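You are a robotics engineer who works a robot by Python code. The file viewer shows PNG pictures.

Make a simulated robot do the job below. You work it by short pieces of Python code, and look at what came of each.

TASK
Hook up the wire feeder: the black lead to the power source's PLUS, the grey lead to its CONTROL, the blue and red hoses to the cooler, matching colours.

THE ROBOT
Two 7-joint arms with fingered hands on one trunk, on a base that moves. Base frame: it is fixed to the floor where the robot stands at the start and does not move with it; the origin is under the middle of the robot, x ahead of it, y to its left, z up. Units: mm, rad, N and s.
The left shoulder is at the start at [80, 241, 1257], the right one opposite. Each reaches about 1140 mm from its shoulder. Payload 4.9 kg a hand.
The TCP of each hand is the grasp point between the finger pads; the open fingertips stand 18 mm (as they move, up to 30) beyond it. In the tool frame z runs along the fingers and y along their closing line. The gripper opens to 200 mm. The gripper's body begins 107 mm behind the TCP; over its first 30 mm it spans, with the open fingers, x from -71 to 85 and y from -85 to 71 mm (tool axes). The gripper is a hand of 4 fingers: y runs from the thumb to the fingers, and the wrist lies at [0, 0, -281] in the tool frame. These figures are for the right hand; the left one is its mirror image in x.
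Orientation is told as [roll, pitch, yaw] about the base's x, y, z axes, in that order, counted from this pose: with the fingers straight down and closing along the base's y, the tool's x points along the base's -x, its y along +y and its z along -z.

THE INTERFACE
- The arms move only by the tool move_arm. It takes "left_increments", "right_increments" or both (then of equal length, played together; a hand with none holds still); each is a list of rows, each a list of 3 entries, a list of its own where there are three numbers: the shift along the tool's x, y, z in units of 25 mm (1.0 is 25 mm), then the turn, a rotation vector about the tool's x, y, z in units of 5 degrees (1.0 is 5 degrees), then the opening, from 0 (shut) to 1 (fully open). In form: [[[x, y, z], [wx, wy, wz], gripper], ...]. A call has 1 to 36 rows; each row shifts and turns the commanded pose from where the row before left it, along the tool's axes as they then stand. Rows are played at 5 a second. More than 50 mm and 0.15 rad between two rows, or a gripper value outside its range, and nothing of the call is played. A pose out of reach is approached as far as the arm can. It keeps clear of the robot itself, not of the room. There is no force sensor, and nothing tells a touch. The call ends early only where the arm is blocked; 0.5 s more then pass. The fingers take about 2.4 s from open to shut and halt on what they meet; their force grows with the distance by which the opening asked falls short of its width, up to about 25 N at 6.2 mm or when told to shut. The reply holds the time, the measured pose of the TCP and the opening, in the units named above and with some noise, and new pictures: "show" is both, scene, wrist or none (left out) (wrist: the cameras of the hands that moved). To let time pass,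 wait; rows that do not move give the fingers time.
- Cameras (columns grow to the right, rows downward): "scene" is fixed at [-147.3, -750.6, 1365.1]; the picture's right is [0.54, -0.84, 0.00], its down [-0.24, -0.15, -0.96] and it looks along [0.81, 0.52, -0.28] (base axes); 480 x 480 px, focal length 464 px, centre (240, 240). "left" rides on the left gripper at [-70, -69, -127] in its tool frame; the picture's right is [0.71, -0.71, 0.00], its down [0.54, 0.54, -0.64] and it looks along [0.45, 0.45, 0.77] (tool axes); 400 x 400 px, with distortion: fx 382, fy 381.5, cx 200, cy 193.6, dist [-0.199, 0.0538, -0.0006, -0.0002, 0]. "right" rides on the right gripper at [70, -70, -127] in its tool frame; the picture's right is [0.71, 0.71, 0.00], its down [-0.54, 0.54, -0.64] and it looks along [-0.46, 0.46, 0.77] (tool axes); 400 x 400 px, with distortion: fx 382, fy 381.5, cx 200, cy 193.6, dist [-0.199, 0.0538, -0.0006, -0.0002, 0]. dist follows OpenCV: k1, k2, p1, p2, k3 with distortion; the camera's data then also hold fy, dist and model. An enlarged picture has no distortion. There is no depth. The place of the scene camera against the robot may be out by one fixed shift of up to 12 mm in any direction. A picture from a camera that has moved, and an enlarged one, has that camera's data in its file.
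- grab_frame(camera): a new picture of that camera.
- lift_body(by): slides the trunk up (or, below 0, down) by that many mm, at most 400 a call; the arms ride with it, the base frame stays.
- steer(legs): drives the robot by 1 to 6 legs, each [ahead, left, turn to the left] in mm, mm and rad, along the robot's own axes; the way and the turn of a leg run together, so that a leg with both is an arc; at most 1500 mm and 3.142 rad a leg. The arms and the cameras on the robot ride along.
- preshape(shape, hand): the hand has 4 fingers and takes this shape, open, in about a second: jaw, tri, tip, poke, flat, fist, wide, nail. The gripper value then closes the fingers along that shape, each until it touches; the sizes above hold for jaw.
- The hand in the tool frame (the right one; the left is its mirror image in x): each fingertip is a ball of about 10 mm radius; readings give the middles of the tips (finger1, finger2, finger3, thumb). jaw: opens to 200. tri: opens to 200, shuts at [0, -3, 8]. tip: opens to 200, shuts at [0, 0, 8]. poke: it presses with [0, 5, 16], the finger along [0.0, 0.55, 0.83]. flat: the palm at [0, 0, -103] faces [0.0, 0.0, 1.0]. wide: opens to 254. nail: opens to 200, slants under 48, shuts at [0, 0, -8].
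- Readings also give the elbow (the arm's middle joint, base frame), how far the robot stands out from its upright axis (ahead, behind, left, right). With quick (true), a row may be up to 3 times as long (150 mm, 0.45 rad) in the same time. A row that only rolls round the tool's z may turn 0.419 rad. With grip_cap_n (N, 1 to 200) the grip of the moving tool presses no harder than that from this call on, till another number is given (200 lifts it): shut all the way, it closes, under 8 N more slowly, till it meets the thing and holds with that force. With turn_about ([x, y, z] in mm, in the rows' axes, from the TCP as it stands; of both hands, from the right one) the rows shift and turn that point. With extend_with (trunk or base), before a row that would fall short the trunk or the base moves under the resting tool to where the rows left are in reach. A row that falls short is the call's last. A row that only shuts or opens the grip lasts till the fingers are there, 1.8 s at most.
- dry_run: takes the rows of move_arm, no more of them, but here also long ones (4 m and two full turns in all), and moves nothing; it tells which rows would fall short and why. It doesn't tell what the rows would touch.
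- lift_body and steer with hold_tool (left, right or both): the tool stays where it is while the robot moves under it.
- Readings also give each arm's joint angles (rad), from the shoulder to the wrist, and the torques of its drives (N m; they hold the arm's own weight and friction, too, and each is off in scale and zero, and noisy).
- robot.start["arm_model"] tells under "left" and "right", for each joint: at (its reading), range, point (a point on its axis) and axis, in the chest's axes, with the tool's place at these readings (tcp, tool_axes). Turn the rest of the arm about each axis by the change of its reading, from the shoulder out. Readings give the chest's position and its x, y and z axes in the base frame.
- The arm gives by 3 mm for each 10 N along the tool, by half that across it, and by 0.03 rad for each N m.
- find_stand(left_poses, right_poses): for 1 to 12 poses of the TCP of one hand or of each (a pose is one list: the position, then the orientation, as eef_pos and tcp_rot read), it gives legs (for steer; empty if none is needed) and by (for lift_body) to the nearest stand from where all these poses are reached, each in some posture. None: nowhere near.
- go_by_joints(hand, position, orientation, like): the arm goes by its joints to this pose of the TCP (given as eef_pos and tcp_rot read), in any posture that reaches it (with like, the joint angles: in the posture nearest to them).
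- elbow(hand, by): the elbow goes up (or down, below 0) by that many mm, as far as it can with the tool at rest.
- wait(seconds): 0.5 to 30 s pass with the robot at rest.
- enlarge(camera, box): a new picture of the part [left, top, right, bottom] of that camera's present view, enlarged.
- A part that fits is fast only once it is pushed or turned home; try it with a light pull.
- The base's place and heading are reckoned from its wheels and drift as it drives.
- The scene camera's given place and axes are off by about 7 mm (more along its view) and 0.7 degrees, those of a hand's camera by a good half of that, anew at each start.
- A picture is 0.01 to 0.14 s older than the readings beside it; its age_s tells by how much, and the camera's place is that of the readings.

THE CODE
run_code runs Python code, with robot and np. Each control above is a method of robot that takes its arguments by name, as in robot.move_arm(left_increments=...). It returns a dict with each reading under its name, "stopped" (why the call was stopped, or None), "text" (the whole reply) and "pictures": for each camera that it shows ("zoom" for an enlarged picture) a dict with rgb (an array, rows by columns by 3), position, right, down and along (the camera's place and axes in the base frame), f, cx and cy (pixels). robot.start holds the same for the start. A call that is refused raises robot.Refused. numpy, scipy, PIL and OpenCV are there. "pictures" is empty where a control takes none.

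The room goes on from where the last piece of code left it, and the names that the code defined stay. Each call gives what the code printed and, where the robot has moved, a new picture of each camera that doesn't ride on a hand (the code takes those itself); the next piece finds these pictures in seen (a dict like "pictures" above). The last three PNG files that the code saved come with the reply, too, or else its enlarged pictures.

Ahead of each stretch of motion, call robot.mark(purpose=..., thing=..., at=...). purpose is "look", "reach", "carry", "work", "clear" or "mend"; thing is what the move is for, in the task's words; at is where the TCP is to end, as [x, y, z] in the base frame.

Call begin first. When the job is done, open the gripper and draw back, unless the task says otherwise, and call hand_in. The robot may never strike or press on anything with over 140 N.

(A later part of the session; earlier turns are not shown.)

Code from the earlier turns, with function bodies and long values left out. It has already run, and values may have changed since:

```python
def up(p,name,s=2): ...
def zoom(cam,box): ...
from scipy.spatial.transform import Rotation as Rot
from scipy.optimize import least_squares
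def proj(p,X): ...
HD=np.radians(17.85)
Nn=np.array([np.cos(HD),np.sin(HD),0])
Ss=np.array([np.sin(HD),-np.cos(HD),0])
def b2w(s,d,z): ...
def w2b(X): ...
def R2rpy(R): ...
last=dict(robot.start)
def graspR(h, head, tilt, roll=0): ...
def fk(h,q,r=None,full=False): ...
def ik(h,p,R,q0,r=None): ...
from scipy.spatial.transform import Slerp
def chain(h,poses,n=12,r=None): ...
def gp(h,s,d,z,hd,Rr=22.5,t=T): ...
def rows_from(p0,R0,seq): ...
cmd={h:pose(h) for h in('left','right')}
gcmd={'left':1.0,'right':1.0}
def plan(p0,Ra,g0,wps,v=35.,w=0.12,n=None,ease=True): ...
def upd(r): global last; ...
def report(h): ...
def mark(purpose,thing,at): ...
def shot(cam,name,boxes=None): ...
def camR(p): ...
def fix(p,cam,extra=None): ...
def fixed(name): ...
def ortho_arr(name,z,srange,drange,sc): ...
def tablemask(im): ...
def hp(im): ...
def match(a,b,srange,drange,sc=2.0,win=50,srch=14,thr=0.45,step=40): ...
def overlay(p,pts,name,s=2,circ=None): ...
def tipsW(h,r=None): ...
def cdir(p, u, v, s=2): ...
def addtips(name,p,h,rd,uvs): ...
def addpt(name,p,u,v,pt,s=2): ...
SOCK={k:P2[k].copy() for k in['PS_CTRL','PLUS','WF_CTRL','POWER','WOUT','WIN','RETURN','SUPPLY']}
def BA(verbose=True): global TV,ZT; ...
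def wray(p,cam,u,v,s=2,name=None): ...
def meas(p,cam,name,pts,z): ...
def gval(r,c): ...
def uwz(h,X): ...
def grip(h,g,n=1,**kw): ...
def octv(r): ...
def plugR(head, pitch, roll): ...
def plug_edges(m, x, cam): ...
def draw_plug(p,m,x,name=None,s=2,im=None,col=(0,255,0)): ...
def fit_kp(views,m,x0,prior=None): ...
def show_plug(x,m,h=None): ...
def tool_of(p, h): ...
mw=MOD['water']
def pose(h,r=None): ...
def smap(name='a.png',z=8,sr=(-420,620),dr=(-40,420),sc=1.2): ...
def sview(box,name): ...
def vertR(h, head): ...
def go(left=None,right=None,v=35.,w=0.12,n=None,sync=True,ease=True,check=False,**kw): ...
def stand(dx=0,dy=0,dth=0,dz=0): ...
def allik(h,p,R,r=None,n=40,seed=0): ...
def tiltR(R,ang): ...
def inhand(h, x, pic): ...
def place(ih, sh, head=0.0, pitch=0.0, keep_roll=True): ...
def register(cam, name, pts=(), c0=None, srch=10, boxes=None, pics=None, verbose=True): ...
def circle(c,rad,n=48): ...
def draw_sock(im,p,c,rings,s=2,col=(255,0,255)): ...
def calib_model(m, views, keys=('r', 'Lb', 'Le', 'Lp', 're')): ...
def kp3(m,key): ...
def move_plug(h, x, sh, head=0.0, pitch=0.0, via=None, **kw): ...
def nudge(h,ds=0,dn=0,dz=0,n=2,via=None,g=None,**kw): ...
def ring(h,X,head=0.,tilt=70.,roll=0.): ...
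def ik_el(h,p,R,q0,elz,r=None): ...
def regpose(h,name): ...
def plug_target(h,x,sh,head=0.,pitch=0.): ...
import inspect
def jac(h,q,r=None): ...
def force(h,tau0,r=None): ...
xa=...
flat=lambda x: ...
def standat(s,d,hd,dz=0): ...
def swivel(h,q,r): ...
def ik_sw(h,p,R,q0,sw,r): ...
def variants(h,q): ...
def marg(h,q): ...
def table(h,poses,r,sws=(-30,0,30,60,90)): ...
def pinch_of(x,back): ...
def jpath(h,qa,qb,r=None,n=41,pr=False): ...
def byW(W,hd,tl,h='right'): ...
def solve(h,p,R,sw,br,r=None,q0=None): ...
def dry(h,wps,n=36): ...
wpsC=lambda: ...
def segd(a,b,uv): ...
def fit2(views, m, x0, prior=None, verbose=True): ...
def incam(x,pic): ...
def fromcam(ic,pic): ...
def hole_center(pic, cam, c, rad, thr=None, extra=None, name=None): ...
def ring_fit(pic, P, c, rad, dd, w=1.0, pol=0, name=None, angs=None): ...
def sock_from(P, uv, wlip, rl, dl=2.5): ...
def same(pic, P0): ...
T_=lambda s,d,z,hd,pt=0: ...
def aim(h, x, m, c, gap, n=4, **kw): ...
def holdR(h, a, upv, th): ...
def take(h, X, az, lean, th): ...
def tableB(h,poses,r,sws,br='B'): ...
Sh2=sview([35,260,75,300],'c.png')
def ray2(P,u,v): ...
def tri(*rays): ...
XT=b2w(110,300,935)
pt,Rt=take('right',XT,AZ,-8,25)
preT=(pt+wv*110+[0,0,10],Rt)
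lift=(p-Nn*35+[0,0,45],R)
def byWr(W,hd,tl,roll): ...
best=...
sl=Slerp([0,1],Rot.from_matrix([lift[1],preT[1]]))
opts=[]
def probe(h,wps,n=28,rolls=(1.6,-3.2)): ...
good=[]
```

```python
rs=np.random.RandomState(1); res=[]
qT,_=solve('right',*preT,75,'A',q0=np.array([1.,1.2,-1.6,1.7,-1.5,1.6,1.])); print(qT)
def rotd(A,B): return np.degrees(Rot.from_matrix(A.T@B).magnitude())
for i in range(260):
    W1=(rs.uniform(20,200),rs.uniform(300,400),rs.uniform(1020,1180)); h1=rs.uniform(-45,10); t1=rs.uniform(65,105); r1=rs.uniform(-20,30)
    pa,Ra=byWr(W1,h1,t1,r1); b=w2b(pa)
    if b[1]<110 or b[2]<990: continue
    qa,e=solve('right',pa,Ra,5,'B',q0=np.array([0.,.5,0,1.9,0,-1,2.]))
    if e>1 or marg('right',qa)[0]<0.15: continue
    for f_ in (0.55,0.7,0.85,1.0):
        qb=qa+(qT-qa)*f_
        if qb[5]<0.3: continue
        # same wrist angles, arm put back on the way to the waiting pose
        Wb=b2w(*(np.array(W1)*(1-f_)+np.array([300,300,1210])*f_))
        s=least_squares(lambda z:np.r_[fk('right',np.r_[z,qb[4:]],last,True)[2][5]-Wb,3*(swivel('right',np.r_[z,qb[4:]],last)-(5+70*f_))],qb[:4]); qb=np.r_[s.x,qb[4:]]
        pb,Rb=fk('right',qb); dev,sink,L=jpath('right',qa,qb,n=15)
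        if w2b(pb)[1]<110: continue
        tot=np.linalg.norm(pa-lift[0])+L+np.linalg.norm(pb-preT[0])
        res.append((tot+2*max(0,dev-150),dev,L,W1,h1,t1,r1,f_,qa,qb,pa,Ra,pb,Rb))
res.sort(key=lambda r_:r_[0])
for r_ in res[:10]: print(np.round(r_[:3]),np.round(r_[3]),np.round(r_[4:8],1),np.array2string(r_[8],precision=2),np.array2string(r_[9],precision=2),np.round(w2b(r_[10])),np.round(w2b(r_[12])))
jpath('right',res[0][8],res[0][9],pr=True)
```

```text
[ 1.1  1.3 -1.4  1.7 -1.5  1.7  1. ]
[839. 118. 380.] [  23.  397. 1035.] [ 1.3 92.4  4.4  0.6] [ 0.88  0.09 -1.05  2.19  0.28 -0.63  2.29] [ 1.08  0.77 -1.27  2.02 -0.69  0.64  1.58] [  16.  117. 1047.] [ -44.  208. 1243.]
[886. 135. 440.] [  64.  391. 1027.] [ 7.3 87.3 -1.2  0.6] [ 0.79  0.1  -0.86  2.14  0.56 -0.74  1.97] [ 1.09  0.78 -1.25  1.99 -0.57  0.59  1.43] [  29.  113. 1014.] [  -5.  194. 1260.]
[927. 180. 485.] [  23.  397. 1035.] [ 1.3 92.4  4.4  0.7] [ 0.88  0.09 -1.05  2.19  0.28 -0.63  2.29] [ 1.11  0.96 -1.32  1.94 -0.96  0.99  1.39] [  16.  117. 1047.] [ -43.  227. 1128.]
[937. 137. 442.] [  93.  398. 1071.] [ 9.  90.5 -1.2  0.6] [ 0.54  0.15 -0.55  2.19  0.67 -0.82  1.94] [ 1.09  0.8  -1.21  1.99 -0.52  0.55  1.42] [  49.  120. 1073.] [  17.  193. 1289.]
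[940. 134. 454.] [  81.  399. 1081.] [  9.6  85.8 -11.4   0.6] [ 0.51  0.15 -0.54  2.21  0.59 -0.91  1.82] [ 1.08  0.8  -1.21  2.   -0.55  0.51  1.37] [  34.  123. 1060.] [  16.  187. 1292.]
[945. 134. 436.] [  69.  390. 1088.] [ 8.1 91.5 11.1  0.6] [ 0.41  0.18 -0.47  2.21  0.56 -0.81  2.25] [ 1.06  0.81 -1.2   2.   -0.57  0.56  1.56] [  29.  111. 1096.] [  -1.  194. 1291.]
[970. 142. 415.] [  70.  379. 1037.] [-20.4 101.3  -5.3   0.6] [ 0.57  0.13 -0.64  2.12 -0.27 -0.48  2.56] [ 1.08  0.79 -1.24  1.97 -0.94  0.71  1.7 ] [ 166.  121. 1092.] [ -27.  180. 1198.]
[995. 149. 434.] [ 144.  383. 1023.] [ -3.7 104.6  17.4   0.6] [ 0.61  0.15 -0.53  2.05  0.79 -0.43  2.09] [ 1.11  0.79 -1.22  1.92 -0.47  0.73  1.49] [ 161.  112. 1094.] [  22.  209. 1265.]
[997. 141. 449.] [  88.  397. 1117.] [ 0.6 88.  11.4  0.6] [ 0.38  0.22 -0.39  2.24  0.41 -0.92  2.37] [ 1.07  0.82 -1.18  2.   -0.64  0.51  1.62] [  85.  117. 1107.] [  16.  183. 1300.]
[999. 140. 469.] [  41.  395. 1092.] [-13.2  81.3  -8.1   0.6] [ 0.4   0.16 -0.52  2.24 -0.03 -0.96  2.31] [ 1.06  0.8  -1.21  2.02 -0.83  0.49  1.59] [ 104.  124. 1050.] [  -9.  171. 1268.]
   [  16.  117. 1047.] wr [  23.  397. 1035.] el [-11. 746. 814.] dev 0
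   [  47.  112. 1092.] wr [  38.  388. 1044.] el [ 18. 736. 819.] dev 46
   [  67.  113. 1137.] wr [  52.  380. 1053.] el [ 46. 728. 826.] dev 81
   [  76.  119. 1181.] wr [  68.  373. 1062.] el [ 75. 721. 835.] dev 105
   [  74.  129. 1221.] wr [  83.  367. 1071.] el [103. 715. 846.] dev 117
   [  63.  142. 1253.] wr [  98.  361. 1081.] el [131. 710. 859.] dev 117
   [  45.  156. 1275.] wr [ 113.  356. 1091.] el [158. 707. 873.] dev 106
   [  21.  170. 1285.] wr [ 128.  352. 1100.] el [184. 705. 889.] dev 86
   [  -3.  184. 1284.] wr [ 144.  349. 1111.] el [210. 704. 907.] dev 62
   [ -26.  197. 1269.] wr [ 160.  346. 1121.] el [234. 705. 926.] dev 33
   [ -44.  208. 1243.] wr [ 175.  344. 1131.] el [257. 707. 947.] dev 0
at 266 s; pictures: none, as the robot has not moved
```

```python
rs=np.random.RandomState(2); res=[]
for i in range(500):
    sw=rs.uniform(20,100); pos=(rs.uniform(130,240),rs.uniform(130,200),rs.uniform(990,1050)); h1=rs.uniform(-15,35); t1=rs.uniform(55,85); r1=rs.uniform(-60,20)
    Ra=graspR('right',HD+np.radians(h1),np.radians(t1))@Rot.from_rotvec([0,0,np.radians(r1)]).as_matrix(); pa=b2w(*pos)
    qa,e=solve('right',pa,Ra,sw,'B',q0=np.array([0.8,.8,-1.,1.9,0.5,-1,2.]))
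    if e>1 or marg('right',qa)[0]<0.2: continue
    for f_ in (0.6,0.75,0.9,1.0):
        for dsw in (0,):
            qb=qa+(qT-qa)*f_
            if qb[5]<0.3: continue
            pb,Rb=fk('right',qb); dev,sink,L=jpath('right',qa,qb,n=11)
            if w2b(pb)[1]<110: continue
            tot=np.linalg.norm(pa-lift[0])+L+np.linalg.norm(pb-preT[0])
            res.append((tot+3*max(0,dev-170),dev,L,pos,sw,h1,t1,r1,f_,qa,qb,pa,Ra,pb,Rb))
res.sort(key=lambda r_:r_[0])
for r_ in res[:8]+[r_ for r_ in res if r_[8]==1.0][:4]+[r_ for r_ in res if r_[4]<50][:4]: print(np.round(r_[:3]),np.round(r_[3]),np.round(r_[4:9],1),np.array2string(r_[9],precision=2),np.array2string(r_[10],precision=2),np.round(w2b(r_[13])))
```

```text
[423.  30. 119.] [ 174.  130. 1020.] [96.3 20.  79.5  0.3  0.6] [ 1.27  1.45 -1.91  1.94 -1.19 -0.1  -1.4 ] [ 1.16  1.38 -1.62  1.79 -1.37  0.97  0.04] [151. 193. 947.]
[423.  29. 115.] [ 174.  155. 1021.] [ 98.4  19.7  84.3 -37.5   0.6] [ 1.32  1.45 -1.98  1.98 -1.51 -0.23 -1.77] [ 1.18  1.38 -1.65  1.81 -1.5   0.92 -0.11] [177. 186. 932.]
[424.  43. 159.] [ 174.  130. 1020.] [96.3 20.  79.5  0.3  0.8] [ 1.27  1.45 -1.91  1.94 -1.19 -0.1  -1.4 ] [ 1.13  1.37 -1.55  1.76 -1.41  1.23  0.4 ] [173. 226. 942.]
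[424.  64. 240.] [ 174.  130. 1020.] [96.3 20.  79.5  0.3  1. ] [ 1.27  1.45 -1.91  1.94 -1.19 -0.1  -1.4 ] [ 1.09  1.34 -1.43  1.7  -1.49  1.68  1.  ] [222. 290. 953.]
[424.  56. 205.] [ 174.  130. 1020.] [96.3 20.  79.5  0.3  0.9] [ 1.27  1.45 -1.91  1.94 -1.19 -0.1  -1.4 ] [ 1.11  1.35 -1.48  1.72 -1.46  1.5   0.76] [201. 263. 945.]
[425.  45. 151.] [ 174.  155. 1021.] [ 98.4  19.7  84.3 -37.5   0.8] [ 1.32  1.45 -1.98  1.98 -1.51 -0.23 -1.77] [ 1.15  1.37 -1.57  1.77 -1.49  1.2   0.31] [191. 220. 931.]
[425.  70. 231.] [ 174.  155. 1021.] [ 98.4  19.7  84.3 -37.5   1. ] [ 1.32  1.45 -1.98  1.98 -1.51 -0.23 -1.77] [ 1.09  1.34 -1.43  1.7  -1.49  1.68  1.  ] [222. 290. 953.]
[425.  61. 196.] [ 174.  155. 1021.] [ 98.4  19.7  84.3 -37.5   0.9] [ 1.32  1.45 -1.98  1.98 -1.51 -0.23 -1.77] [ 1.11  1.35 -1.49  1.72 -1.49  1.49  0.72] [209. 260. 940.]
[424.  64. 240.] [ 174.  130. 1020.] [96.3 20.  79.5  0.3  1. ] [ 1.27  1.45 -1.91  1.94 -1.19 -0.1  -1.4 ] [ 1.09  1.34 -1.43  1.7  -1.49  1.68  1.  ] [222. 290. 953.]
[425.  70. 231.] [ 174.  155. 1021.] [ 98.4  19.7  84.3 -37.5   1. ] [ 1.32  1.45 -1.98  1.98 -1.51 -0.23 -1.77] [ 1.09  1.34 -1.43  1.7  -1.49  1.68  1.  ] [222. 290. 953.]
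[443.  74. 226.] [ 186.  180. 1036.] [ 90.   17.9  83.3 -12.1   1. ] [ 1.43  1.36 -1.89  2.05 -1.11 -0.08 -1.78] [ 1.09  1.34 -1.43  1.7  -1.49  1.68  1.  ] [222. 290. 953.]
[462.  79. 232.] [207. 169. 999.] [ 92.6  13.4  83.6 -24.3   1. ] [ 1.4   1.35 -1.96  1.99 -1.13 -0.19 -1.99] [ 1.09  1.34 -1.43  1.7  -1.49  1.68  1.  ] [222. 290. 953.]
[693. 100. 277.] [131. 167. 993.] [ 35.5  -5.9  81.5 -21.7   0.6] [ 1.51  0.53 -1.73  2.24  0.07 -0.72  2.45] [ 1.26  1.02 -1.55  1.91 -0.87  0.72  1.58] [  19.  196. 1064.]
[716. 141. 364.] [131. 167. 993.] [ 35.5  -5.9  81.5 -21.7   0.8] [ 1.51  0.53 -1.73  2.24  0.07 -0.72  2.45] [ 1.19  1.14 -1.51  1.83 -1.1   1.08  1.36] [ 50. 231. 992.]
[718.  99. 280.] [ 162.  167. 1011.] [ 33.5 -12.7  84.5 -24.7   0.6] [ 1.49  0.51 -1.7   2.24 -0.1  -0.75  2.51] [ 1.25  1.01 -1.54  1.91 -0.93  0.71  1.61] [  21.  188. 1059.]
[720. 102. 278.] [ 149.  198. 1026.] [ 45.2  -1.1  82.7 -15.7   0.6] [ 1.59  0.69 -1.74  2.3   0.26 -0.65  2.55] [ 1.29  1.08 -1.55  1.94 -0.79  0.75  1.62] [  28.  216. 1083.]
at 266 s; pictures: none, as the robot has not moved
```

```python
def HR(hd,tl,roll,h='right'): return graspR(h,HD+np.radians(hd),np.radians(tl))@Rot.from_rotvec([0,0,np.radians(roll)]).as_matrix()
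toT=[lift,(b2w(90,140,1020),HR(20,50,-35)),(b2w(170,210,1000),HR(50,36,-95)),(b2w(205,265,970),HR(78,24,-145)),preT]
print(probe('right',toT,28,(-0.6,3.0)))
def toS(sock,tl,ro):
    pi_,Ri=ring('right',SOCK[sock]-Nn*22,0,tl,ro); sl=Slerp([0,1],Rot.from_matrix([Rt,Ri]))
    return [(pt,Rt),((pt+pi_)/2+[0,0,25],sl(0.6).as_matrix()),(pi_-Nn*50,Ri),(pi_,Ri)]
for sock in ('SUPPLY','RETURN'):
  for tl,ro in ((62,0),(62,-20),(62,20),(70,0)):
    print(sock,tl,ro,dry('right',toT+toS(sock,tl,ro),36)['text'].split('\n')[0][:150])
tableB('right',[('SUPPLY roll%d'%ro,*ring('right',SOCK['SUPPLY']-Nn*24,0,62,ro)) for ro in (-30,-15,0,20)],last,(100,115,130,145),'B')
```

```text
['every row is in reach', 'every row is in reach']
SUPPLY 62 0 every row is in reach
SUPPLY 62 -20 every row is in reach
SUPPLY 62 20 every row is in reach
SUPPLY 70 0 every row is in reach
RETURN 62 0 every row is in reach
RETURN 62 -20 every row is in reach
RETURN 62 20 every row is in reach
RETURN 70 0 every row is in reach
SUPPLY roll-30 100:[ 1.65  0.   -0.64 -2.86]m0.14@7 115:[ 1.65 -0.09 -0.65 -2.53]m0.42@3 130:[ 1.65 -0.17 -0.68 -2.21]m0.22@3 145:[ 1.65 -0.24 -0.72 -1.9 ]m0.01@3
SUPPLY roll-15 100:[ 1.61  0.16 -0.47 -2.78]m0.23@7 115:[ 1.61 -0.06 -0.46 -2.33]m0.44@3 130:[ 1.61 -0.27 -0.49 -1.91]m0.24@3 145:[ 1.61 -0.42 -0.55 -1.54]m0.02@3
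SUPPLY roll0 100:[ 1.55  0.39 -0.28 -2.78]m0.22@7 115:[ 1.55 -0.12 -0.25 -2.05]m0.44@3 130:[ 1.55 -0.56 -0.32 -1.42]m0.24@3 145:[ 1.55 -0.76 -0.44 -1.01]m0.02@3
SUPPLY roll20 100:[ 1.44  1.69 -0.1   2.5 ]m0.50@7 115:[ 1.44 -1.71 -0.09 -0.2 ]m0.45@3 130:[ 1.44 -1.49 -0.27 -0.23]m0.24@3 145:[ 1.44 -1.37 -0.44 -0.15]m0.01@3
at 266 s; pictures: scene
```

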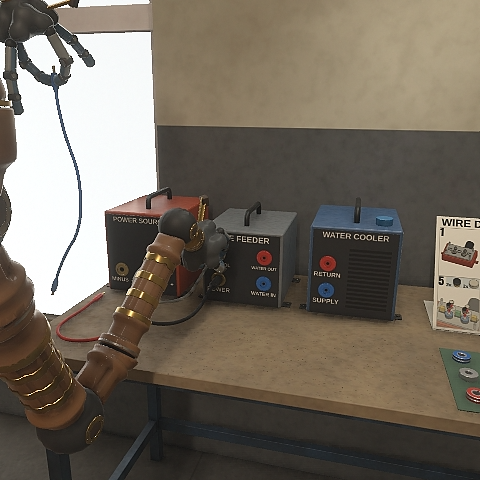

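```python
p,R=cmd['right']
mark('clear','grey lead',lift[0])
go(right=[(p-Nn*13+[0,0,1],R,0.30)],n=3,sync=False,ease=False,grip_cap_n=20)
q3=zoom('right',[140,70,250,180]); up(q3,'a.png')
mark('reach','blue hose',preT[0])
r=go(right=[(a,b,None) for a,b in toT],sync=False,v=35,w=0.13)
print(swivel('right',np.array(last['right_joint angles']),last))
sview([100,180,290,370],'b.png')
```

```text
right tcp(b) [ -0.2  48.  975.4] err(s,d,z) [-0.8  1.2 -0.2] rot err [ 0.04 -0.15 -0.13] grip 61.3 
  tips [[39.9, -0.2, 8.0], [-0.6, 40.1, 8.9], [-40.6, 0.5, 7.4], [0.0, -39.9, 8.0]] 
  q [-0.511, 0.36, 0.353, 2.03, 0.052, -1.33, 2.173] tau [1.32, 32.93, -1.28, 16.23, 0.79, 1.88, -0.37] elbow(b) [-72.4 607.7 850.8]
t 267.5 3 rows []
right tcp(b) [223.3 291.7 951.6] err(s,d,z) [ 1.4  1.5 -1.1] rot err [ 0.04  0.03 -0.04] grip 60.9 
  tips [[39.9, -0.2, 8.0], [-0.6, 40.1, 8.9], [-39.7, -0.8, 8.4], [0.0, -39.9, 8.0]] 
  q [1.094, 1.269, -1.354, 1.733, 1.595, -1.758, -2.119] tau [1.3, 40.17, 11.13, 5.67, 1.12, -0.22, -0.28] elbow(b) [ 368.5  690.1 1131.2]
t 276.8 39 rows []
69.02541073885735
at 277 s; pictures: scene, a.png, b.png
```

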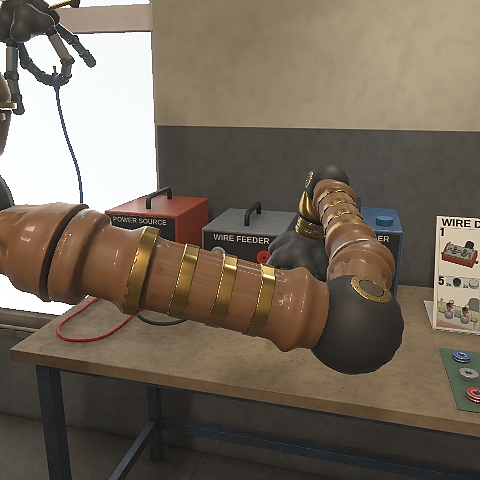

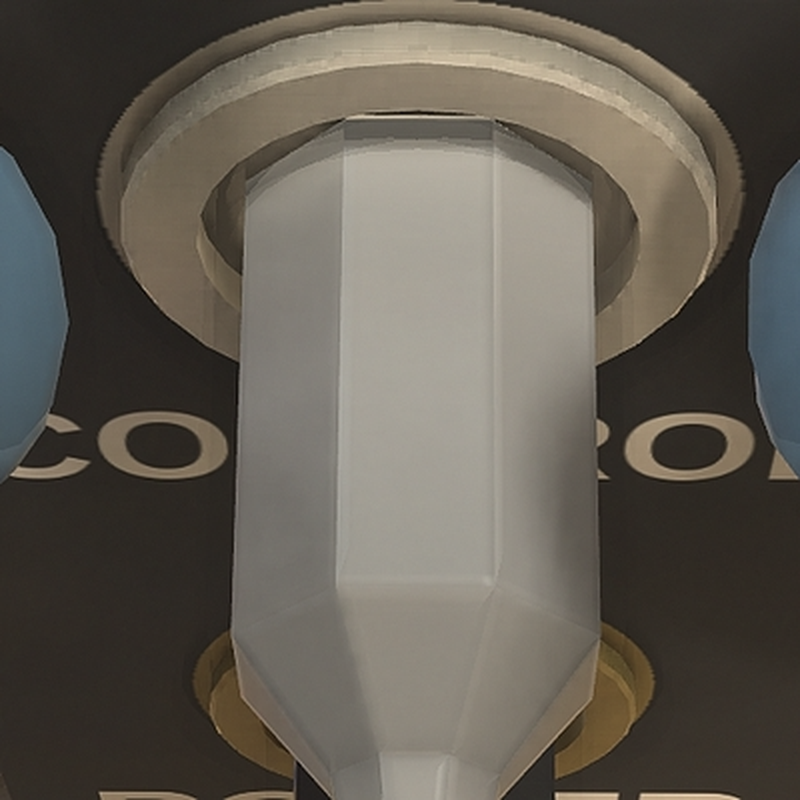

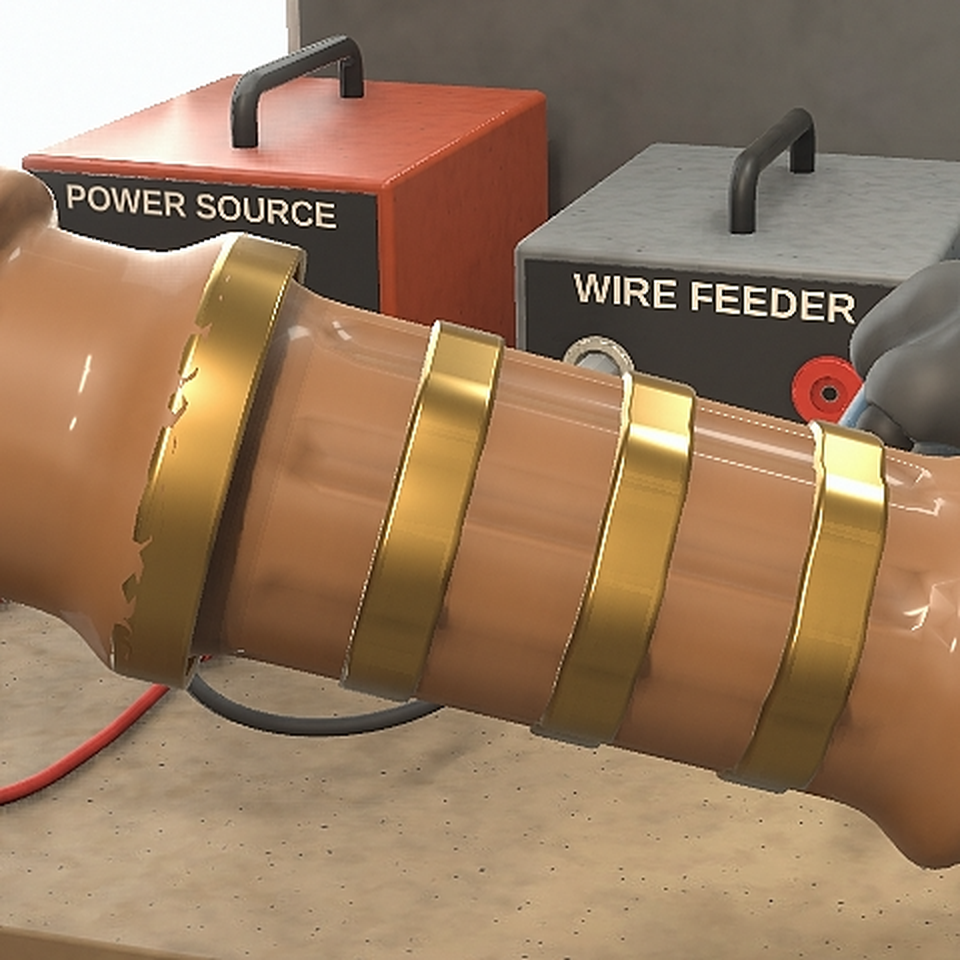

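```python
pL,RL=pose('left'); bow=np.array(b2w(-264,233,0)-b2w(-311.8,217.5,0)); bow/=np.linalg.norm(bow); nb=np.cross(bow,[0,0,1.])
def onplane(P,u,v,X0,n): o,d=ray2(P,u,v); return o+d*((X0-o)@n)/(d@n)
tipb=onplane(Sh2,421,835,pL,nb); endb=onplane(Sh2,521,455,pL,nb); ax=(tipb-endb)/np.linalg.norm(tipb-endb)
Xr=tipb-ax*(16.3+20); print('ring point',w2b(Xr),'len',np.linalg.norm(tipb-endb),'lean',np.degrees(np.arccos(-ax[2])))
def yawed(a): return Rot.from_euler('z',np.radians(a)).as_matrix()
YW=-105; tgt=XT-yawed(YW)@(Xr-pL); print(w2b(tgt))
wl=[(b2w(-190,310,1450),yawed(YW*0.3)@RL),(b2w(-20,340,1455),yawed(YW*0.72)@RL),(tgt,yawed(YW)@RL)]
print(dry('left',wl)['text'].split('\n')[0]); chain('left',[('',a,b) for a,b in wl])
```

```text
ring point [-390.1  190.8  909.5] len 56.394478933662995 lean 26.6377082370186
[  64.1  370.7 1436.9]
every row is in reach
 [ 0.75  2.1  -0.78  1.93 -1.15  1.73 -0.6 ] err 0.0 0.0 elbow [-638.8  303.  1506.8]
 [ 0.32  2.   -0.91  1.62 -1.18  1.68 -1.28] err 0.0 0.0 elbow [-478.4  255.3 1464.1]
 [ 0.06  1.92 -0.96  1.37 -1.16  1.74 -1.79] err 0.0 0.0 elbow [-373.5  261.2 1431.1]
at 277 s; pictures: scene
```

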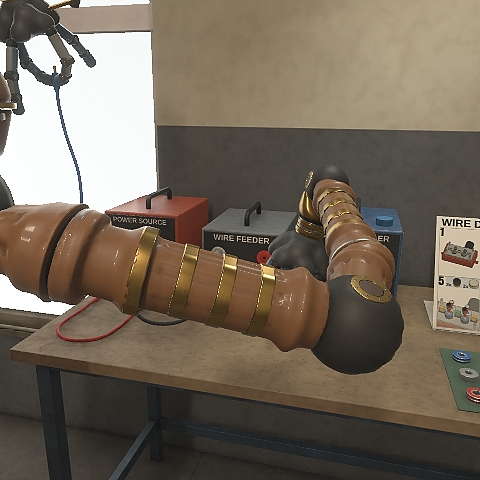

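```python
src=inspect.getsource(plan); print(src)
RAMP=3.
exec(src.replace("n-np.arange(n))/3.","n-np.arange(n))/RAMP"),globals())
RAMP=7.
mark('carry','blue hose',tgt)
r=go(left=[(a,b,None) for a,b in wl],n=27); RAMP=3.
up(robot.grab_frame(camera='right')['pictures']['right'],'a.png')
up(robot.grab_frame(camera='left')['pictures']['left'],'b.png')
```

```text
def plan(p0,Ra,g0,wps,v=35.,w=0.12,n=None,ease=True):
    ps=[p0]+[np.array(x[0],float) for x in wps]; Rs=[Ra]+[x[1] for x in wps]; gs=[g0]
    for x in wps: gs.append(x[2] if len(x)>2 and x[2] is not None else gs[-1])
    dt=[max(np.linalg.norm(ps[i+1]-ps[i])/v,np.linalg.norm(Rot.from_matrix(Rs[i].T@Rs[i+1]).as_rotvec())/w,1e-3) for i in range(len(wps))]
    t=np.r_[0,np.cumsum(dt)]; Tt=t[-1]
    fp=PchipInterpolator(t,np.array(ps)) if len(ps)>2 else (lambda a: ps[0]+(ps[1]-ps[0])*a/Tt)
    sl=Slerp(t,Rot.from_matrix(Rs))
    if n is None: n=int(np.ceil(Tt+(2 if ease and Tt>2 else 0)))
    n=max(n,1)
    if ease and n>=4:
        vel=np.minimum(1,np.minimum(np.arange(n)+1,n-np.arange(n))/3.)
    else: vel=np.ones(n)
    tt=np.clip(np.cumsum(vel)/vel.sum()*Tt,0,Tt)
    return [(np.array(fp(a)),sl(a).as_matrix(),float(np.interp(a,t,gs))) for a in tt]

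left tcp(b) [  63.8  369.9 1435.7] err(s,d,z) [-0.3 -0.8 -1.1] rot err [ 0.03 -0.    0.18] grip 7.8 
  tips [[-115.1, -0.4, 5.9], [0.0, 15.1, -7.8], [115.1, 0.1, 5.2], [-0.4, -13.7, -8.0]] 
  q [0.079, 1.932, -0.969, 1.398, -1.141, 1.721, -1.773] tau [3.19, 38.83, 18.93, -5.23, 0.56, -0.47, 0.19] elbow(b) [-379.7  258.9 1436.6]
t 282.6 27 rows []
at 284 s; pictures: scene, a.png, b.png
```

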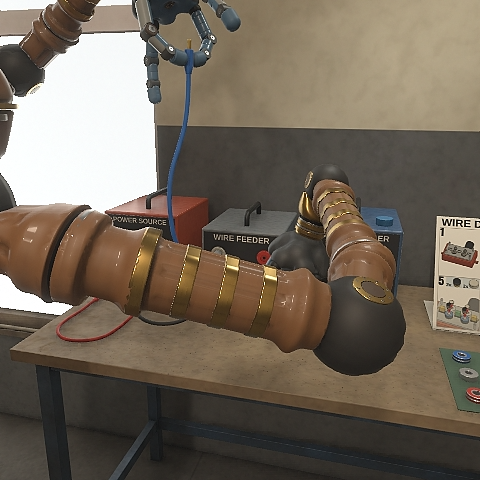

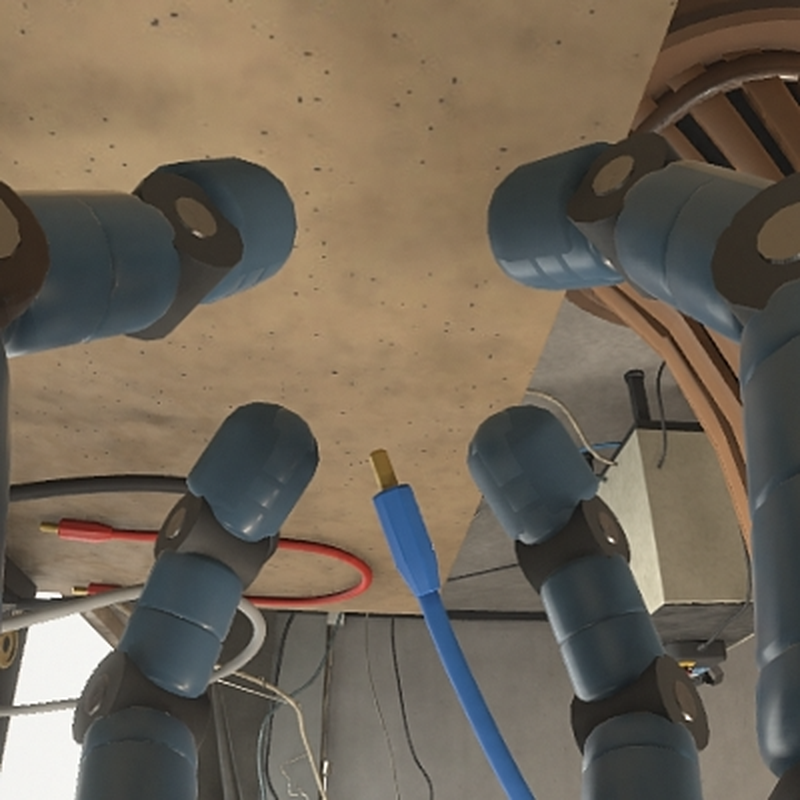

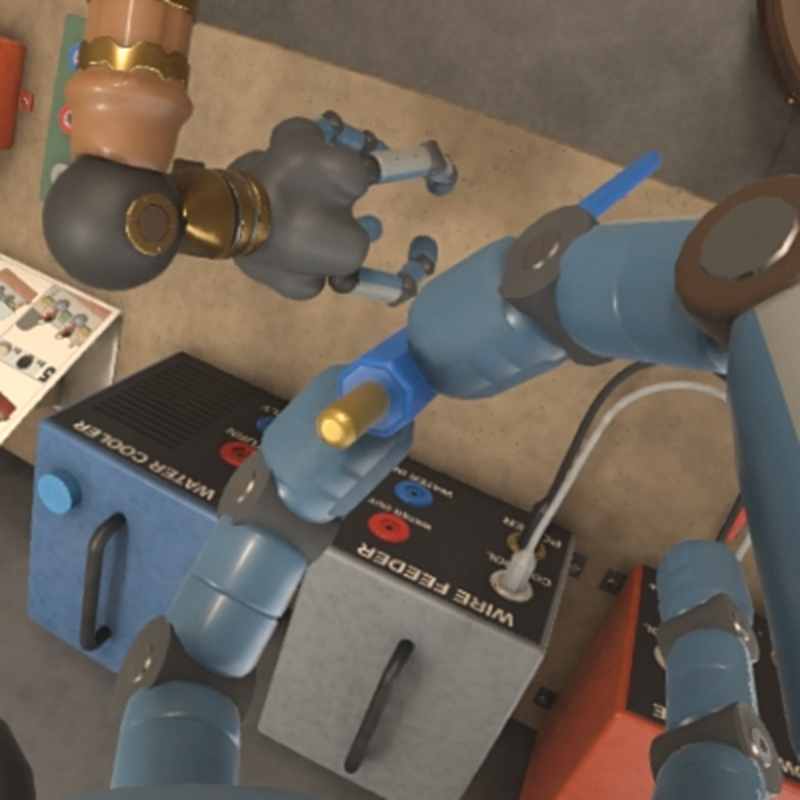

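```python
def toX(P,Rm):
    f=Rm[:,0]; hd=np.arctan2(f[1],f[0]); pt_=np.arcsin(np.clip(f[2],-1,1)); M0=plugR(hd,pt_,0)
    return np.r_[P,hd,pt_,np.arctan2(-Rm[:,1]@M0[:,2],Rm[:,1]@M0[:,1])]
s2=inspect.getsource(fit2).replace("def fit2(","def fitG(").replace("    def f(x):\n        M=plugR(*x[3:6]); out=[]","    M00=plugR(*x0[3:6]); cv=lambda z:toX(z[:3],M00@Rot.from_rotvec(z[3:]).as_matrix())\n    def f(z):\n        x=cv(z); M=plugR(*x[3:6]); out=[]").replace("least_squares(f,x0,x_scale=[1,1,1,.02,.02,.05]","least_squares(f,np.r_[x0[:3],0,0,0],x_scale=[1,1,1,.05,.02,.02]").replace("return s.x","return cv(s.x)")
exec(s2,globals())
def guess(P,uv_tip,uv_end,dist,m):
    # rough plug pose from two pixels, top flat towards the camera
    a=P['position']+camR(P)@cdir(P,*uv_tip)*dist; b=P['position']+camR(P)@cdir(P,*uv_end)*dist; f=(a-b)/np.linalg.norm(a-b)
    u=P['position']-a; u-=(u@f)*f; u/=np.linalg.norm(u); return toX(a-f*m['Lp'],np.c_[f,np.cross(f,u),u])
qa=zoom('right',[160,220,245,305]); up(qa,'a.png')
import time; time.sleep(0.4)
qb=zoom('right',[160,220,245,305]); up(qb,'b.png')
```

```text
at 284 s; pictures: a.png, b.png
```

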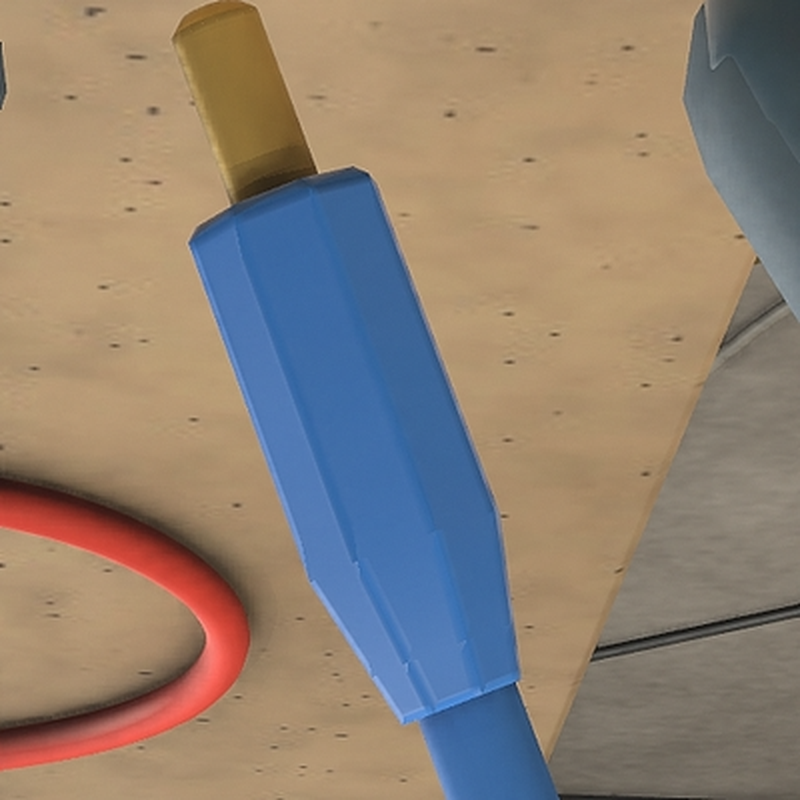

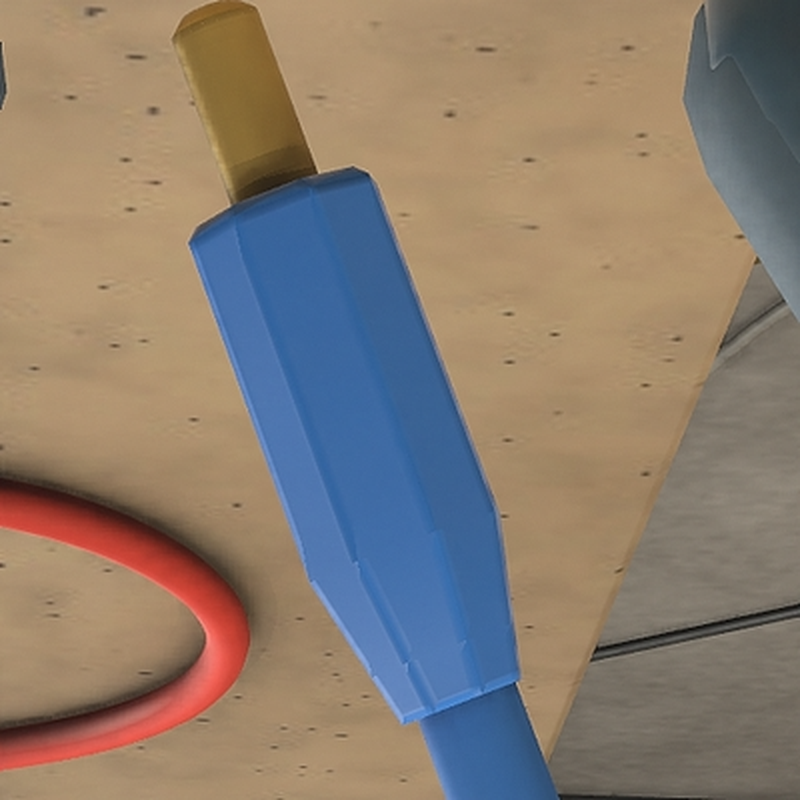

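```python
A=fix(qa,'right')
K=dict(s7=(235,208),s0=(311,180),s6=(188,238),s1=(369,169),b7=(357,565),b0=(437,533),b6=(310,580),b1=(497,512),e7=(432,712),e0=(483,692),e6=(402,723),e1=(521,680),pL=(200,112),pR=(288,95),t=(213,3))
xb=fitG([(A,K)],mw,guess(A,(213,3),(462,702),260,mw)); show_plug(xb,mw)
Mb=plugR(*xb[3:6]); print('nose (s,n,z)',Mb[:,0]@Ss,Mb[:,0]@Nn,Mb[2,0],'up',Mb[:,2]@Ss,Mb[:,2]@Nn,Mb[2,2],'ring pt',w2b(xb[:3]-Mb[:,0]*20),'dist',np.linalg.norm(xb[:3]-A['position']))
draw_plug(A,mw,xb,'a.png')
# sizes free, distance fixed
def sizes(views,m,x,keys=('r','Lb','Le','re','Lp')):
    def f(z):
        mm=dict(m); mm.update(zip(keys,z)); M=plugR(*x[3:6])
        return np.concatenate([proj(p,x[:3]+M@kp3(mm,k))*2-uv for p,kps in views for k,uv in kps.items() if k[0] not in 'pE'])
    print(dict(zip(keys,np.round(least_squares(f,[m[k] for k in keys]).x,2))))
sizes([(A,K)],mw,xb)
```

```text
rms 3.43 sd [0.3 0.6 0.3] [0.9 1.3 0.1] res [0, 8, 0, 7, 0, -2, 0, 0, 2, -5, -1, -2, -1, -5, -4, -5, 2, 4, 1, 6, -1, 1, 0, 0, 0, -5, -6, 1]
shoulder(b) [107.  296.7 920. ] tip(b) [112.7 290.5 906.1] head/pitch/roll [-42.1 -59.   34.1]
nose (s,n,z) 0.34577698023890063 0.3826096994510226 -0.8567660694862193 up 0.8916046777248869 0.1505321699833816 0.42706107813659944 ring pt [100.1 304.3 937.2] dist 272.8921186223689
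{'r': np.float64(7.48), 'Lb': np.float64(27.3), 'Le': np.float64(12.2), 're': np.float64(4.77), 'Lp': np.float64(16.19)}
at 284 s; pictures: a.png
```

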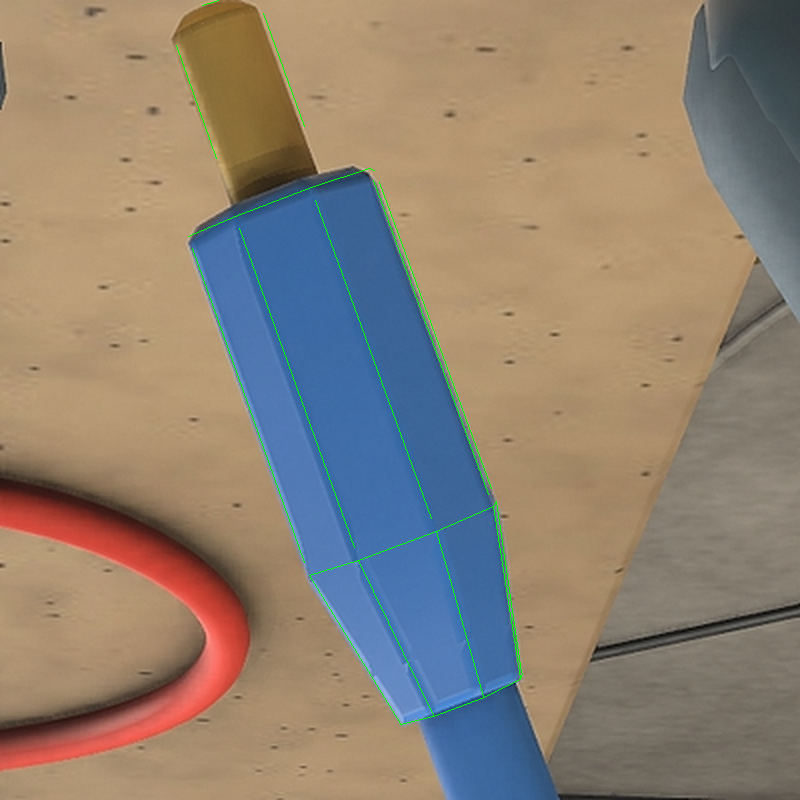

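```python
def take_of(h,x,th=25,back=22):
    M=plugR(*x[3:6]); R=holdR(h,M[:,0],M[:,2],th); return x[:3]-M[:,0]*back-R[:,2]*8,R
pk,Rk=take_of('right',xb); upv=Mb[:,2]
print(dry('right',[(pk+upv*20,Rk),(pk,Rk)])['text'].split('\n')[0])
mark('reach','blue hose',pk)
go(right=[(pk+upv*55,Rk,None),(pk+upv*20,Rk,None)],v=25,w=0.1)
up(robot.grab_frame(camera='right')['pictures']['right'],'a.png')
qa=zoom('right',[135,130,255,250]); up(qa,'b.png')
up(robot.grab_frame(camera='left')['pictures']['left'],'c.png')
```

```text
every row is in reach
right tcp(b) [117.8 304.1 957.1] err(s,d,z) [ 0.  -0.3  2. ] rot err [-0.09  0.28 -0.02] grip 60.9 
  tips [[39.9, -0.2, 8.0], [-0.6, 40.1, 8.9], [-39.7, -0.8, 8.4], [0.0, -39.9, 8.0]] 
  q [1.145, 1.239, -1.45, 2.239, 1.23, -1.609, -1.955] tau [1.13, 32.13, 10.21, 4.87, -0.08, 0.35, -0.32] elbow(b) [ 368.6  709.3 1118.8]
t 285.9 9 rows []
at 286 s; pictures: scene, a.png, b.png, c.png
```

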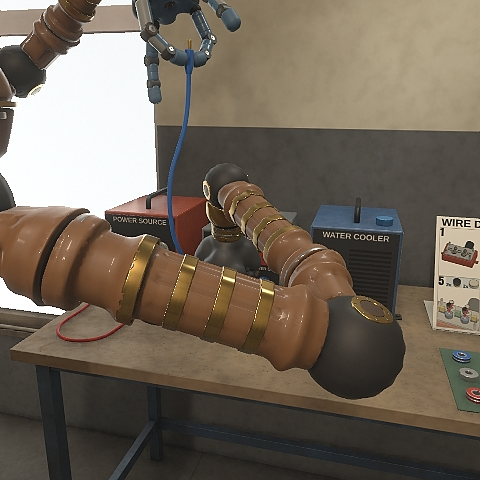

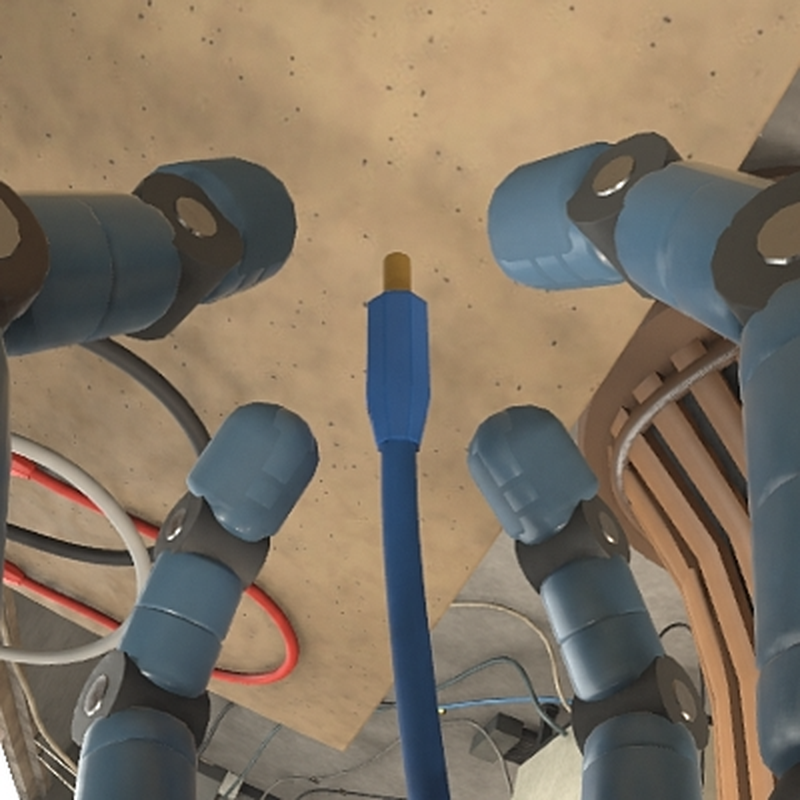

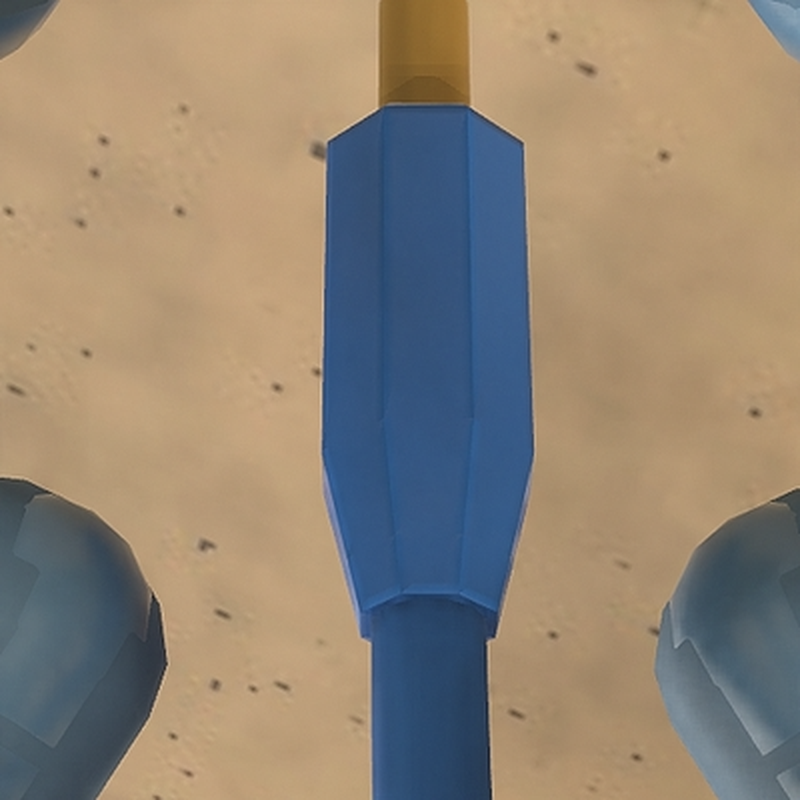

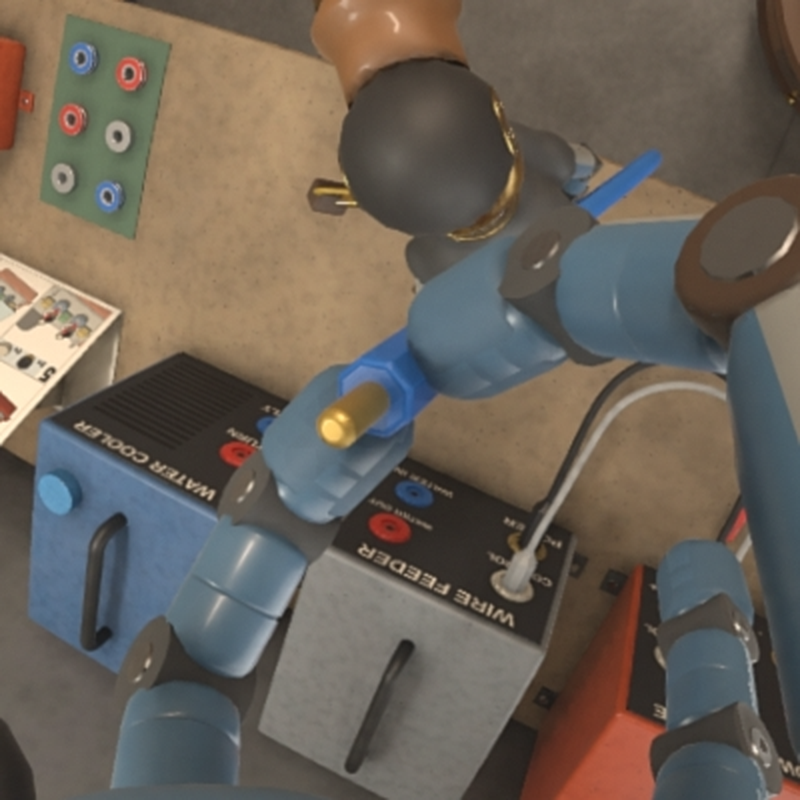

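```python
A2=fix(qa,'right')
K2=dict(s7=(385,106),s0=(469,106),s6=(328,143),s1=(524,143),b7=(385,421),b0=(471,420),b6=(323,455),b1=(535,455),e7=(401,591),e0=(459,591),e6=(360,612),e1=(499,612),pL=(379,50),pR=(469,50))
xm=fitG([(A2,K2)],mw,xb); show_plug(xm,mw,'right')
xs=fitG([(A,K),(A2,K2)],mw,xb); show_plug(xs,mw,'right')
sizes([(A2,K2)],mw,xs,keys=('r','Lb','Le','re'))
print(uwz('right',xm[:3]),uwz('right',xs[:3]))
```

```text
rms 3.28 sd [0.1 0.6 1. ] [0.6 0.8 0.1] res [0, 1, -2, 1, 1, 0, -2, 0, 0, -7, 2, -6, 1, -9, -3, -9, 0, 3, 0, 3, 0, 1, 0, 1, 0, 0]
shoulder(b) [105.2 297.2 916.9] tip(b) [109.3 291.2 902.3] head/pitch/roll [-33.9 -63.3  41.8]
  angle to tool z 19.2 tips in plug axes (nose,right,up): [array([-18.9,  25.5,  48.2]), array([-36.8,  25.7,  -6.1]), array([-36.1, -30.9,  -5.3]), array([-18.2, -30.7,  47.5])]
rms 5.89 sd [0.1 0.1 0.1] [0.8 0.3 0.1] res [2, -1, 2, -3, 5, -2, 4, -3, 4, -15, 2, -13, 3, -5, 2, -10, 7, 2, 7, 2, 5, 6, 8, 1, -4, -8, 0, 5, -7, -1, -8, -1, -8, 1, -6, 0, -6, -11, -1, -10, -6, -9, -4, -10, -5, 2, -2, 2, -6, 2, -1, 1, 8, 6]
shoulder(b) [107.3 297.1 920.5] tip(b) [110.8 291.1 905.7] head/pitch/roll [-29.4 -64.8  46. ]
  angle to tool z 16.8 tips in plug axes (nose,right,up): [array([-18.3,  25.9,  44.4]), array([-33.9,  26.1, -10.6]), array([-32.9, -30.5,  -9.9]), array([-17.2, -30.4,  43.5])]
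{'r': np.float64(7.32), 'Lb': np.float64(27.79), 'Le': np.float64(11.72), 're': np.float64(4.64)}
[-10.9   1.5  41.3] [-8.7  1.  37.7]
at 286 s; pictures: none, as the robot has not moved
```

```python
xa=toX((xm[:3]*0.3+xs[:3]*0.7),Rot.from_matrix([plugR(*xm[3:6]),plugR(*xs[3:6])]).mean().as_matrix())
pk,Rk=take_of('right',xa,21,21.5)
go(right=[(pk,Rk,None)],n=4)
qa=zoom('right',[125,100,265,240]); up(qa,'b.png')
up(robot.grab_frame(camera='right')['pictures']['right'],'a.png')
draw_plug(fix(qa,'right'),mw,xa,'c.png')
```

```text
Traceback (most recent call last):
  File "code162", line 1, in <module>
    xa=toX((xm[:3]*0.3+xs[:3]*0.7),Rot.from_matrix([plugR(*xm[3:6]),plugR(*xs[3:6])]).mean().as_matrix())
                                   ~~~~~~~~~~~~~~~^^^^^^^^^^^^^^^^^^^^^^^^^^^^^^^^^^^
ValueError: Non-positive determinant (left-handed or null coordinate frame) in rotation matrix 0: [[ 0.4 -0.8  0.5]
 [-0.1 -0.6 -0.8]
 [-0.9 -0.3  0.3]].
at 286 s; pictures: none, as the robot has not moved
```

```python
def mix(a,b,f):
    Ma,Mb_=plugR(*a[3:6]),plugR(*b[3:6]); D=Rot.from_matrix(Mb_@Ma.T).as_rotvec()
    return toX(a[:3]*(1-f)+b[:3]*f,Rot.from_rotvec(D*f).as_matrix()@Ma)
xa=mix(xm,xs,0.65)
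pk,Rk=take_of('right',xa,21,21.5)
go(right=[(pk,Rk,None)],n=4)
qa=zoom('right',[125,100,265,240]); up(qa,'b.png')
up(robot.grab_frame(camera='right')['pictures']['right'],'a.png')
draw_plug(fix(qa,'right'),mw,xa,'c.png')
```

```text
right tcp(b) [101.8 306.5 943.9] err(s,d,z) [-1.  -0.8 -2.3] rot err [-0.13 -0.23  0.17] grip 60.9 
  tips [[39.9, -0.2, 8.0], [-0.6, 40.1, 8.9], [-39.7, -0.8, 8.4], [0.0, -39.9, 8.0]] 
  q [1.159, 1.197, -1.466, 2.239, 1.239, -1.578, -1.976] tau [1.78, 31.36, 9.81, 6.08, -0.06, 0.25, -0.27] elbow(b) [ 363.   715.7 1096.6]
t 287.3 4 rows []
at 287 s; pictures: scene, b.png, a.png, c.png
```

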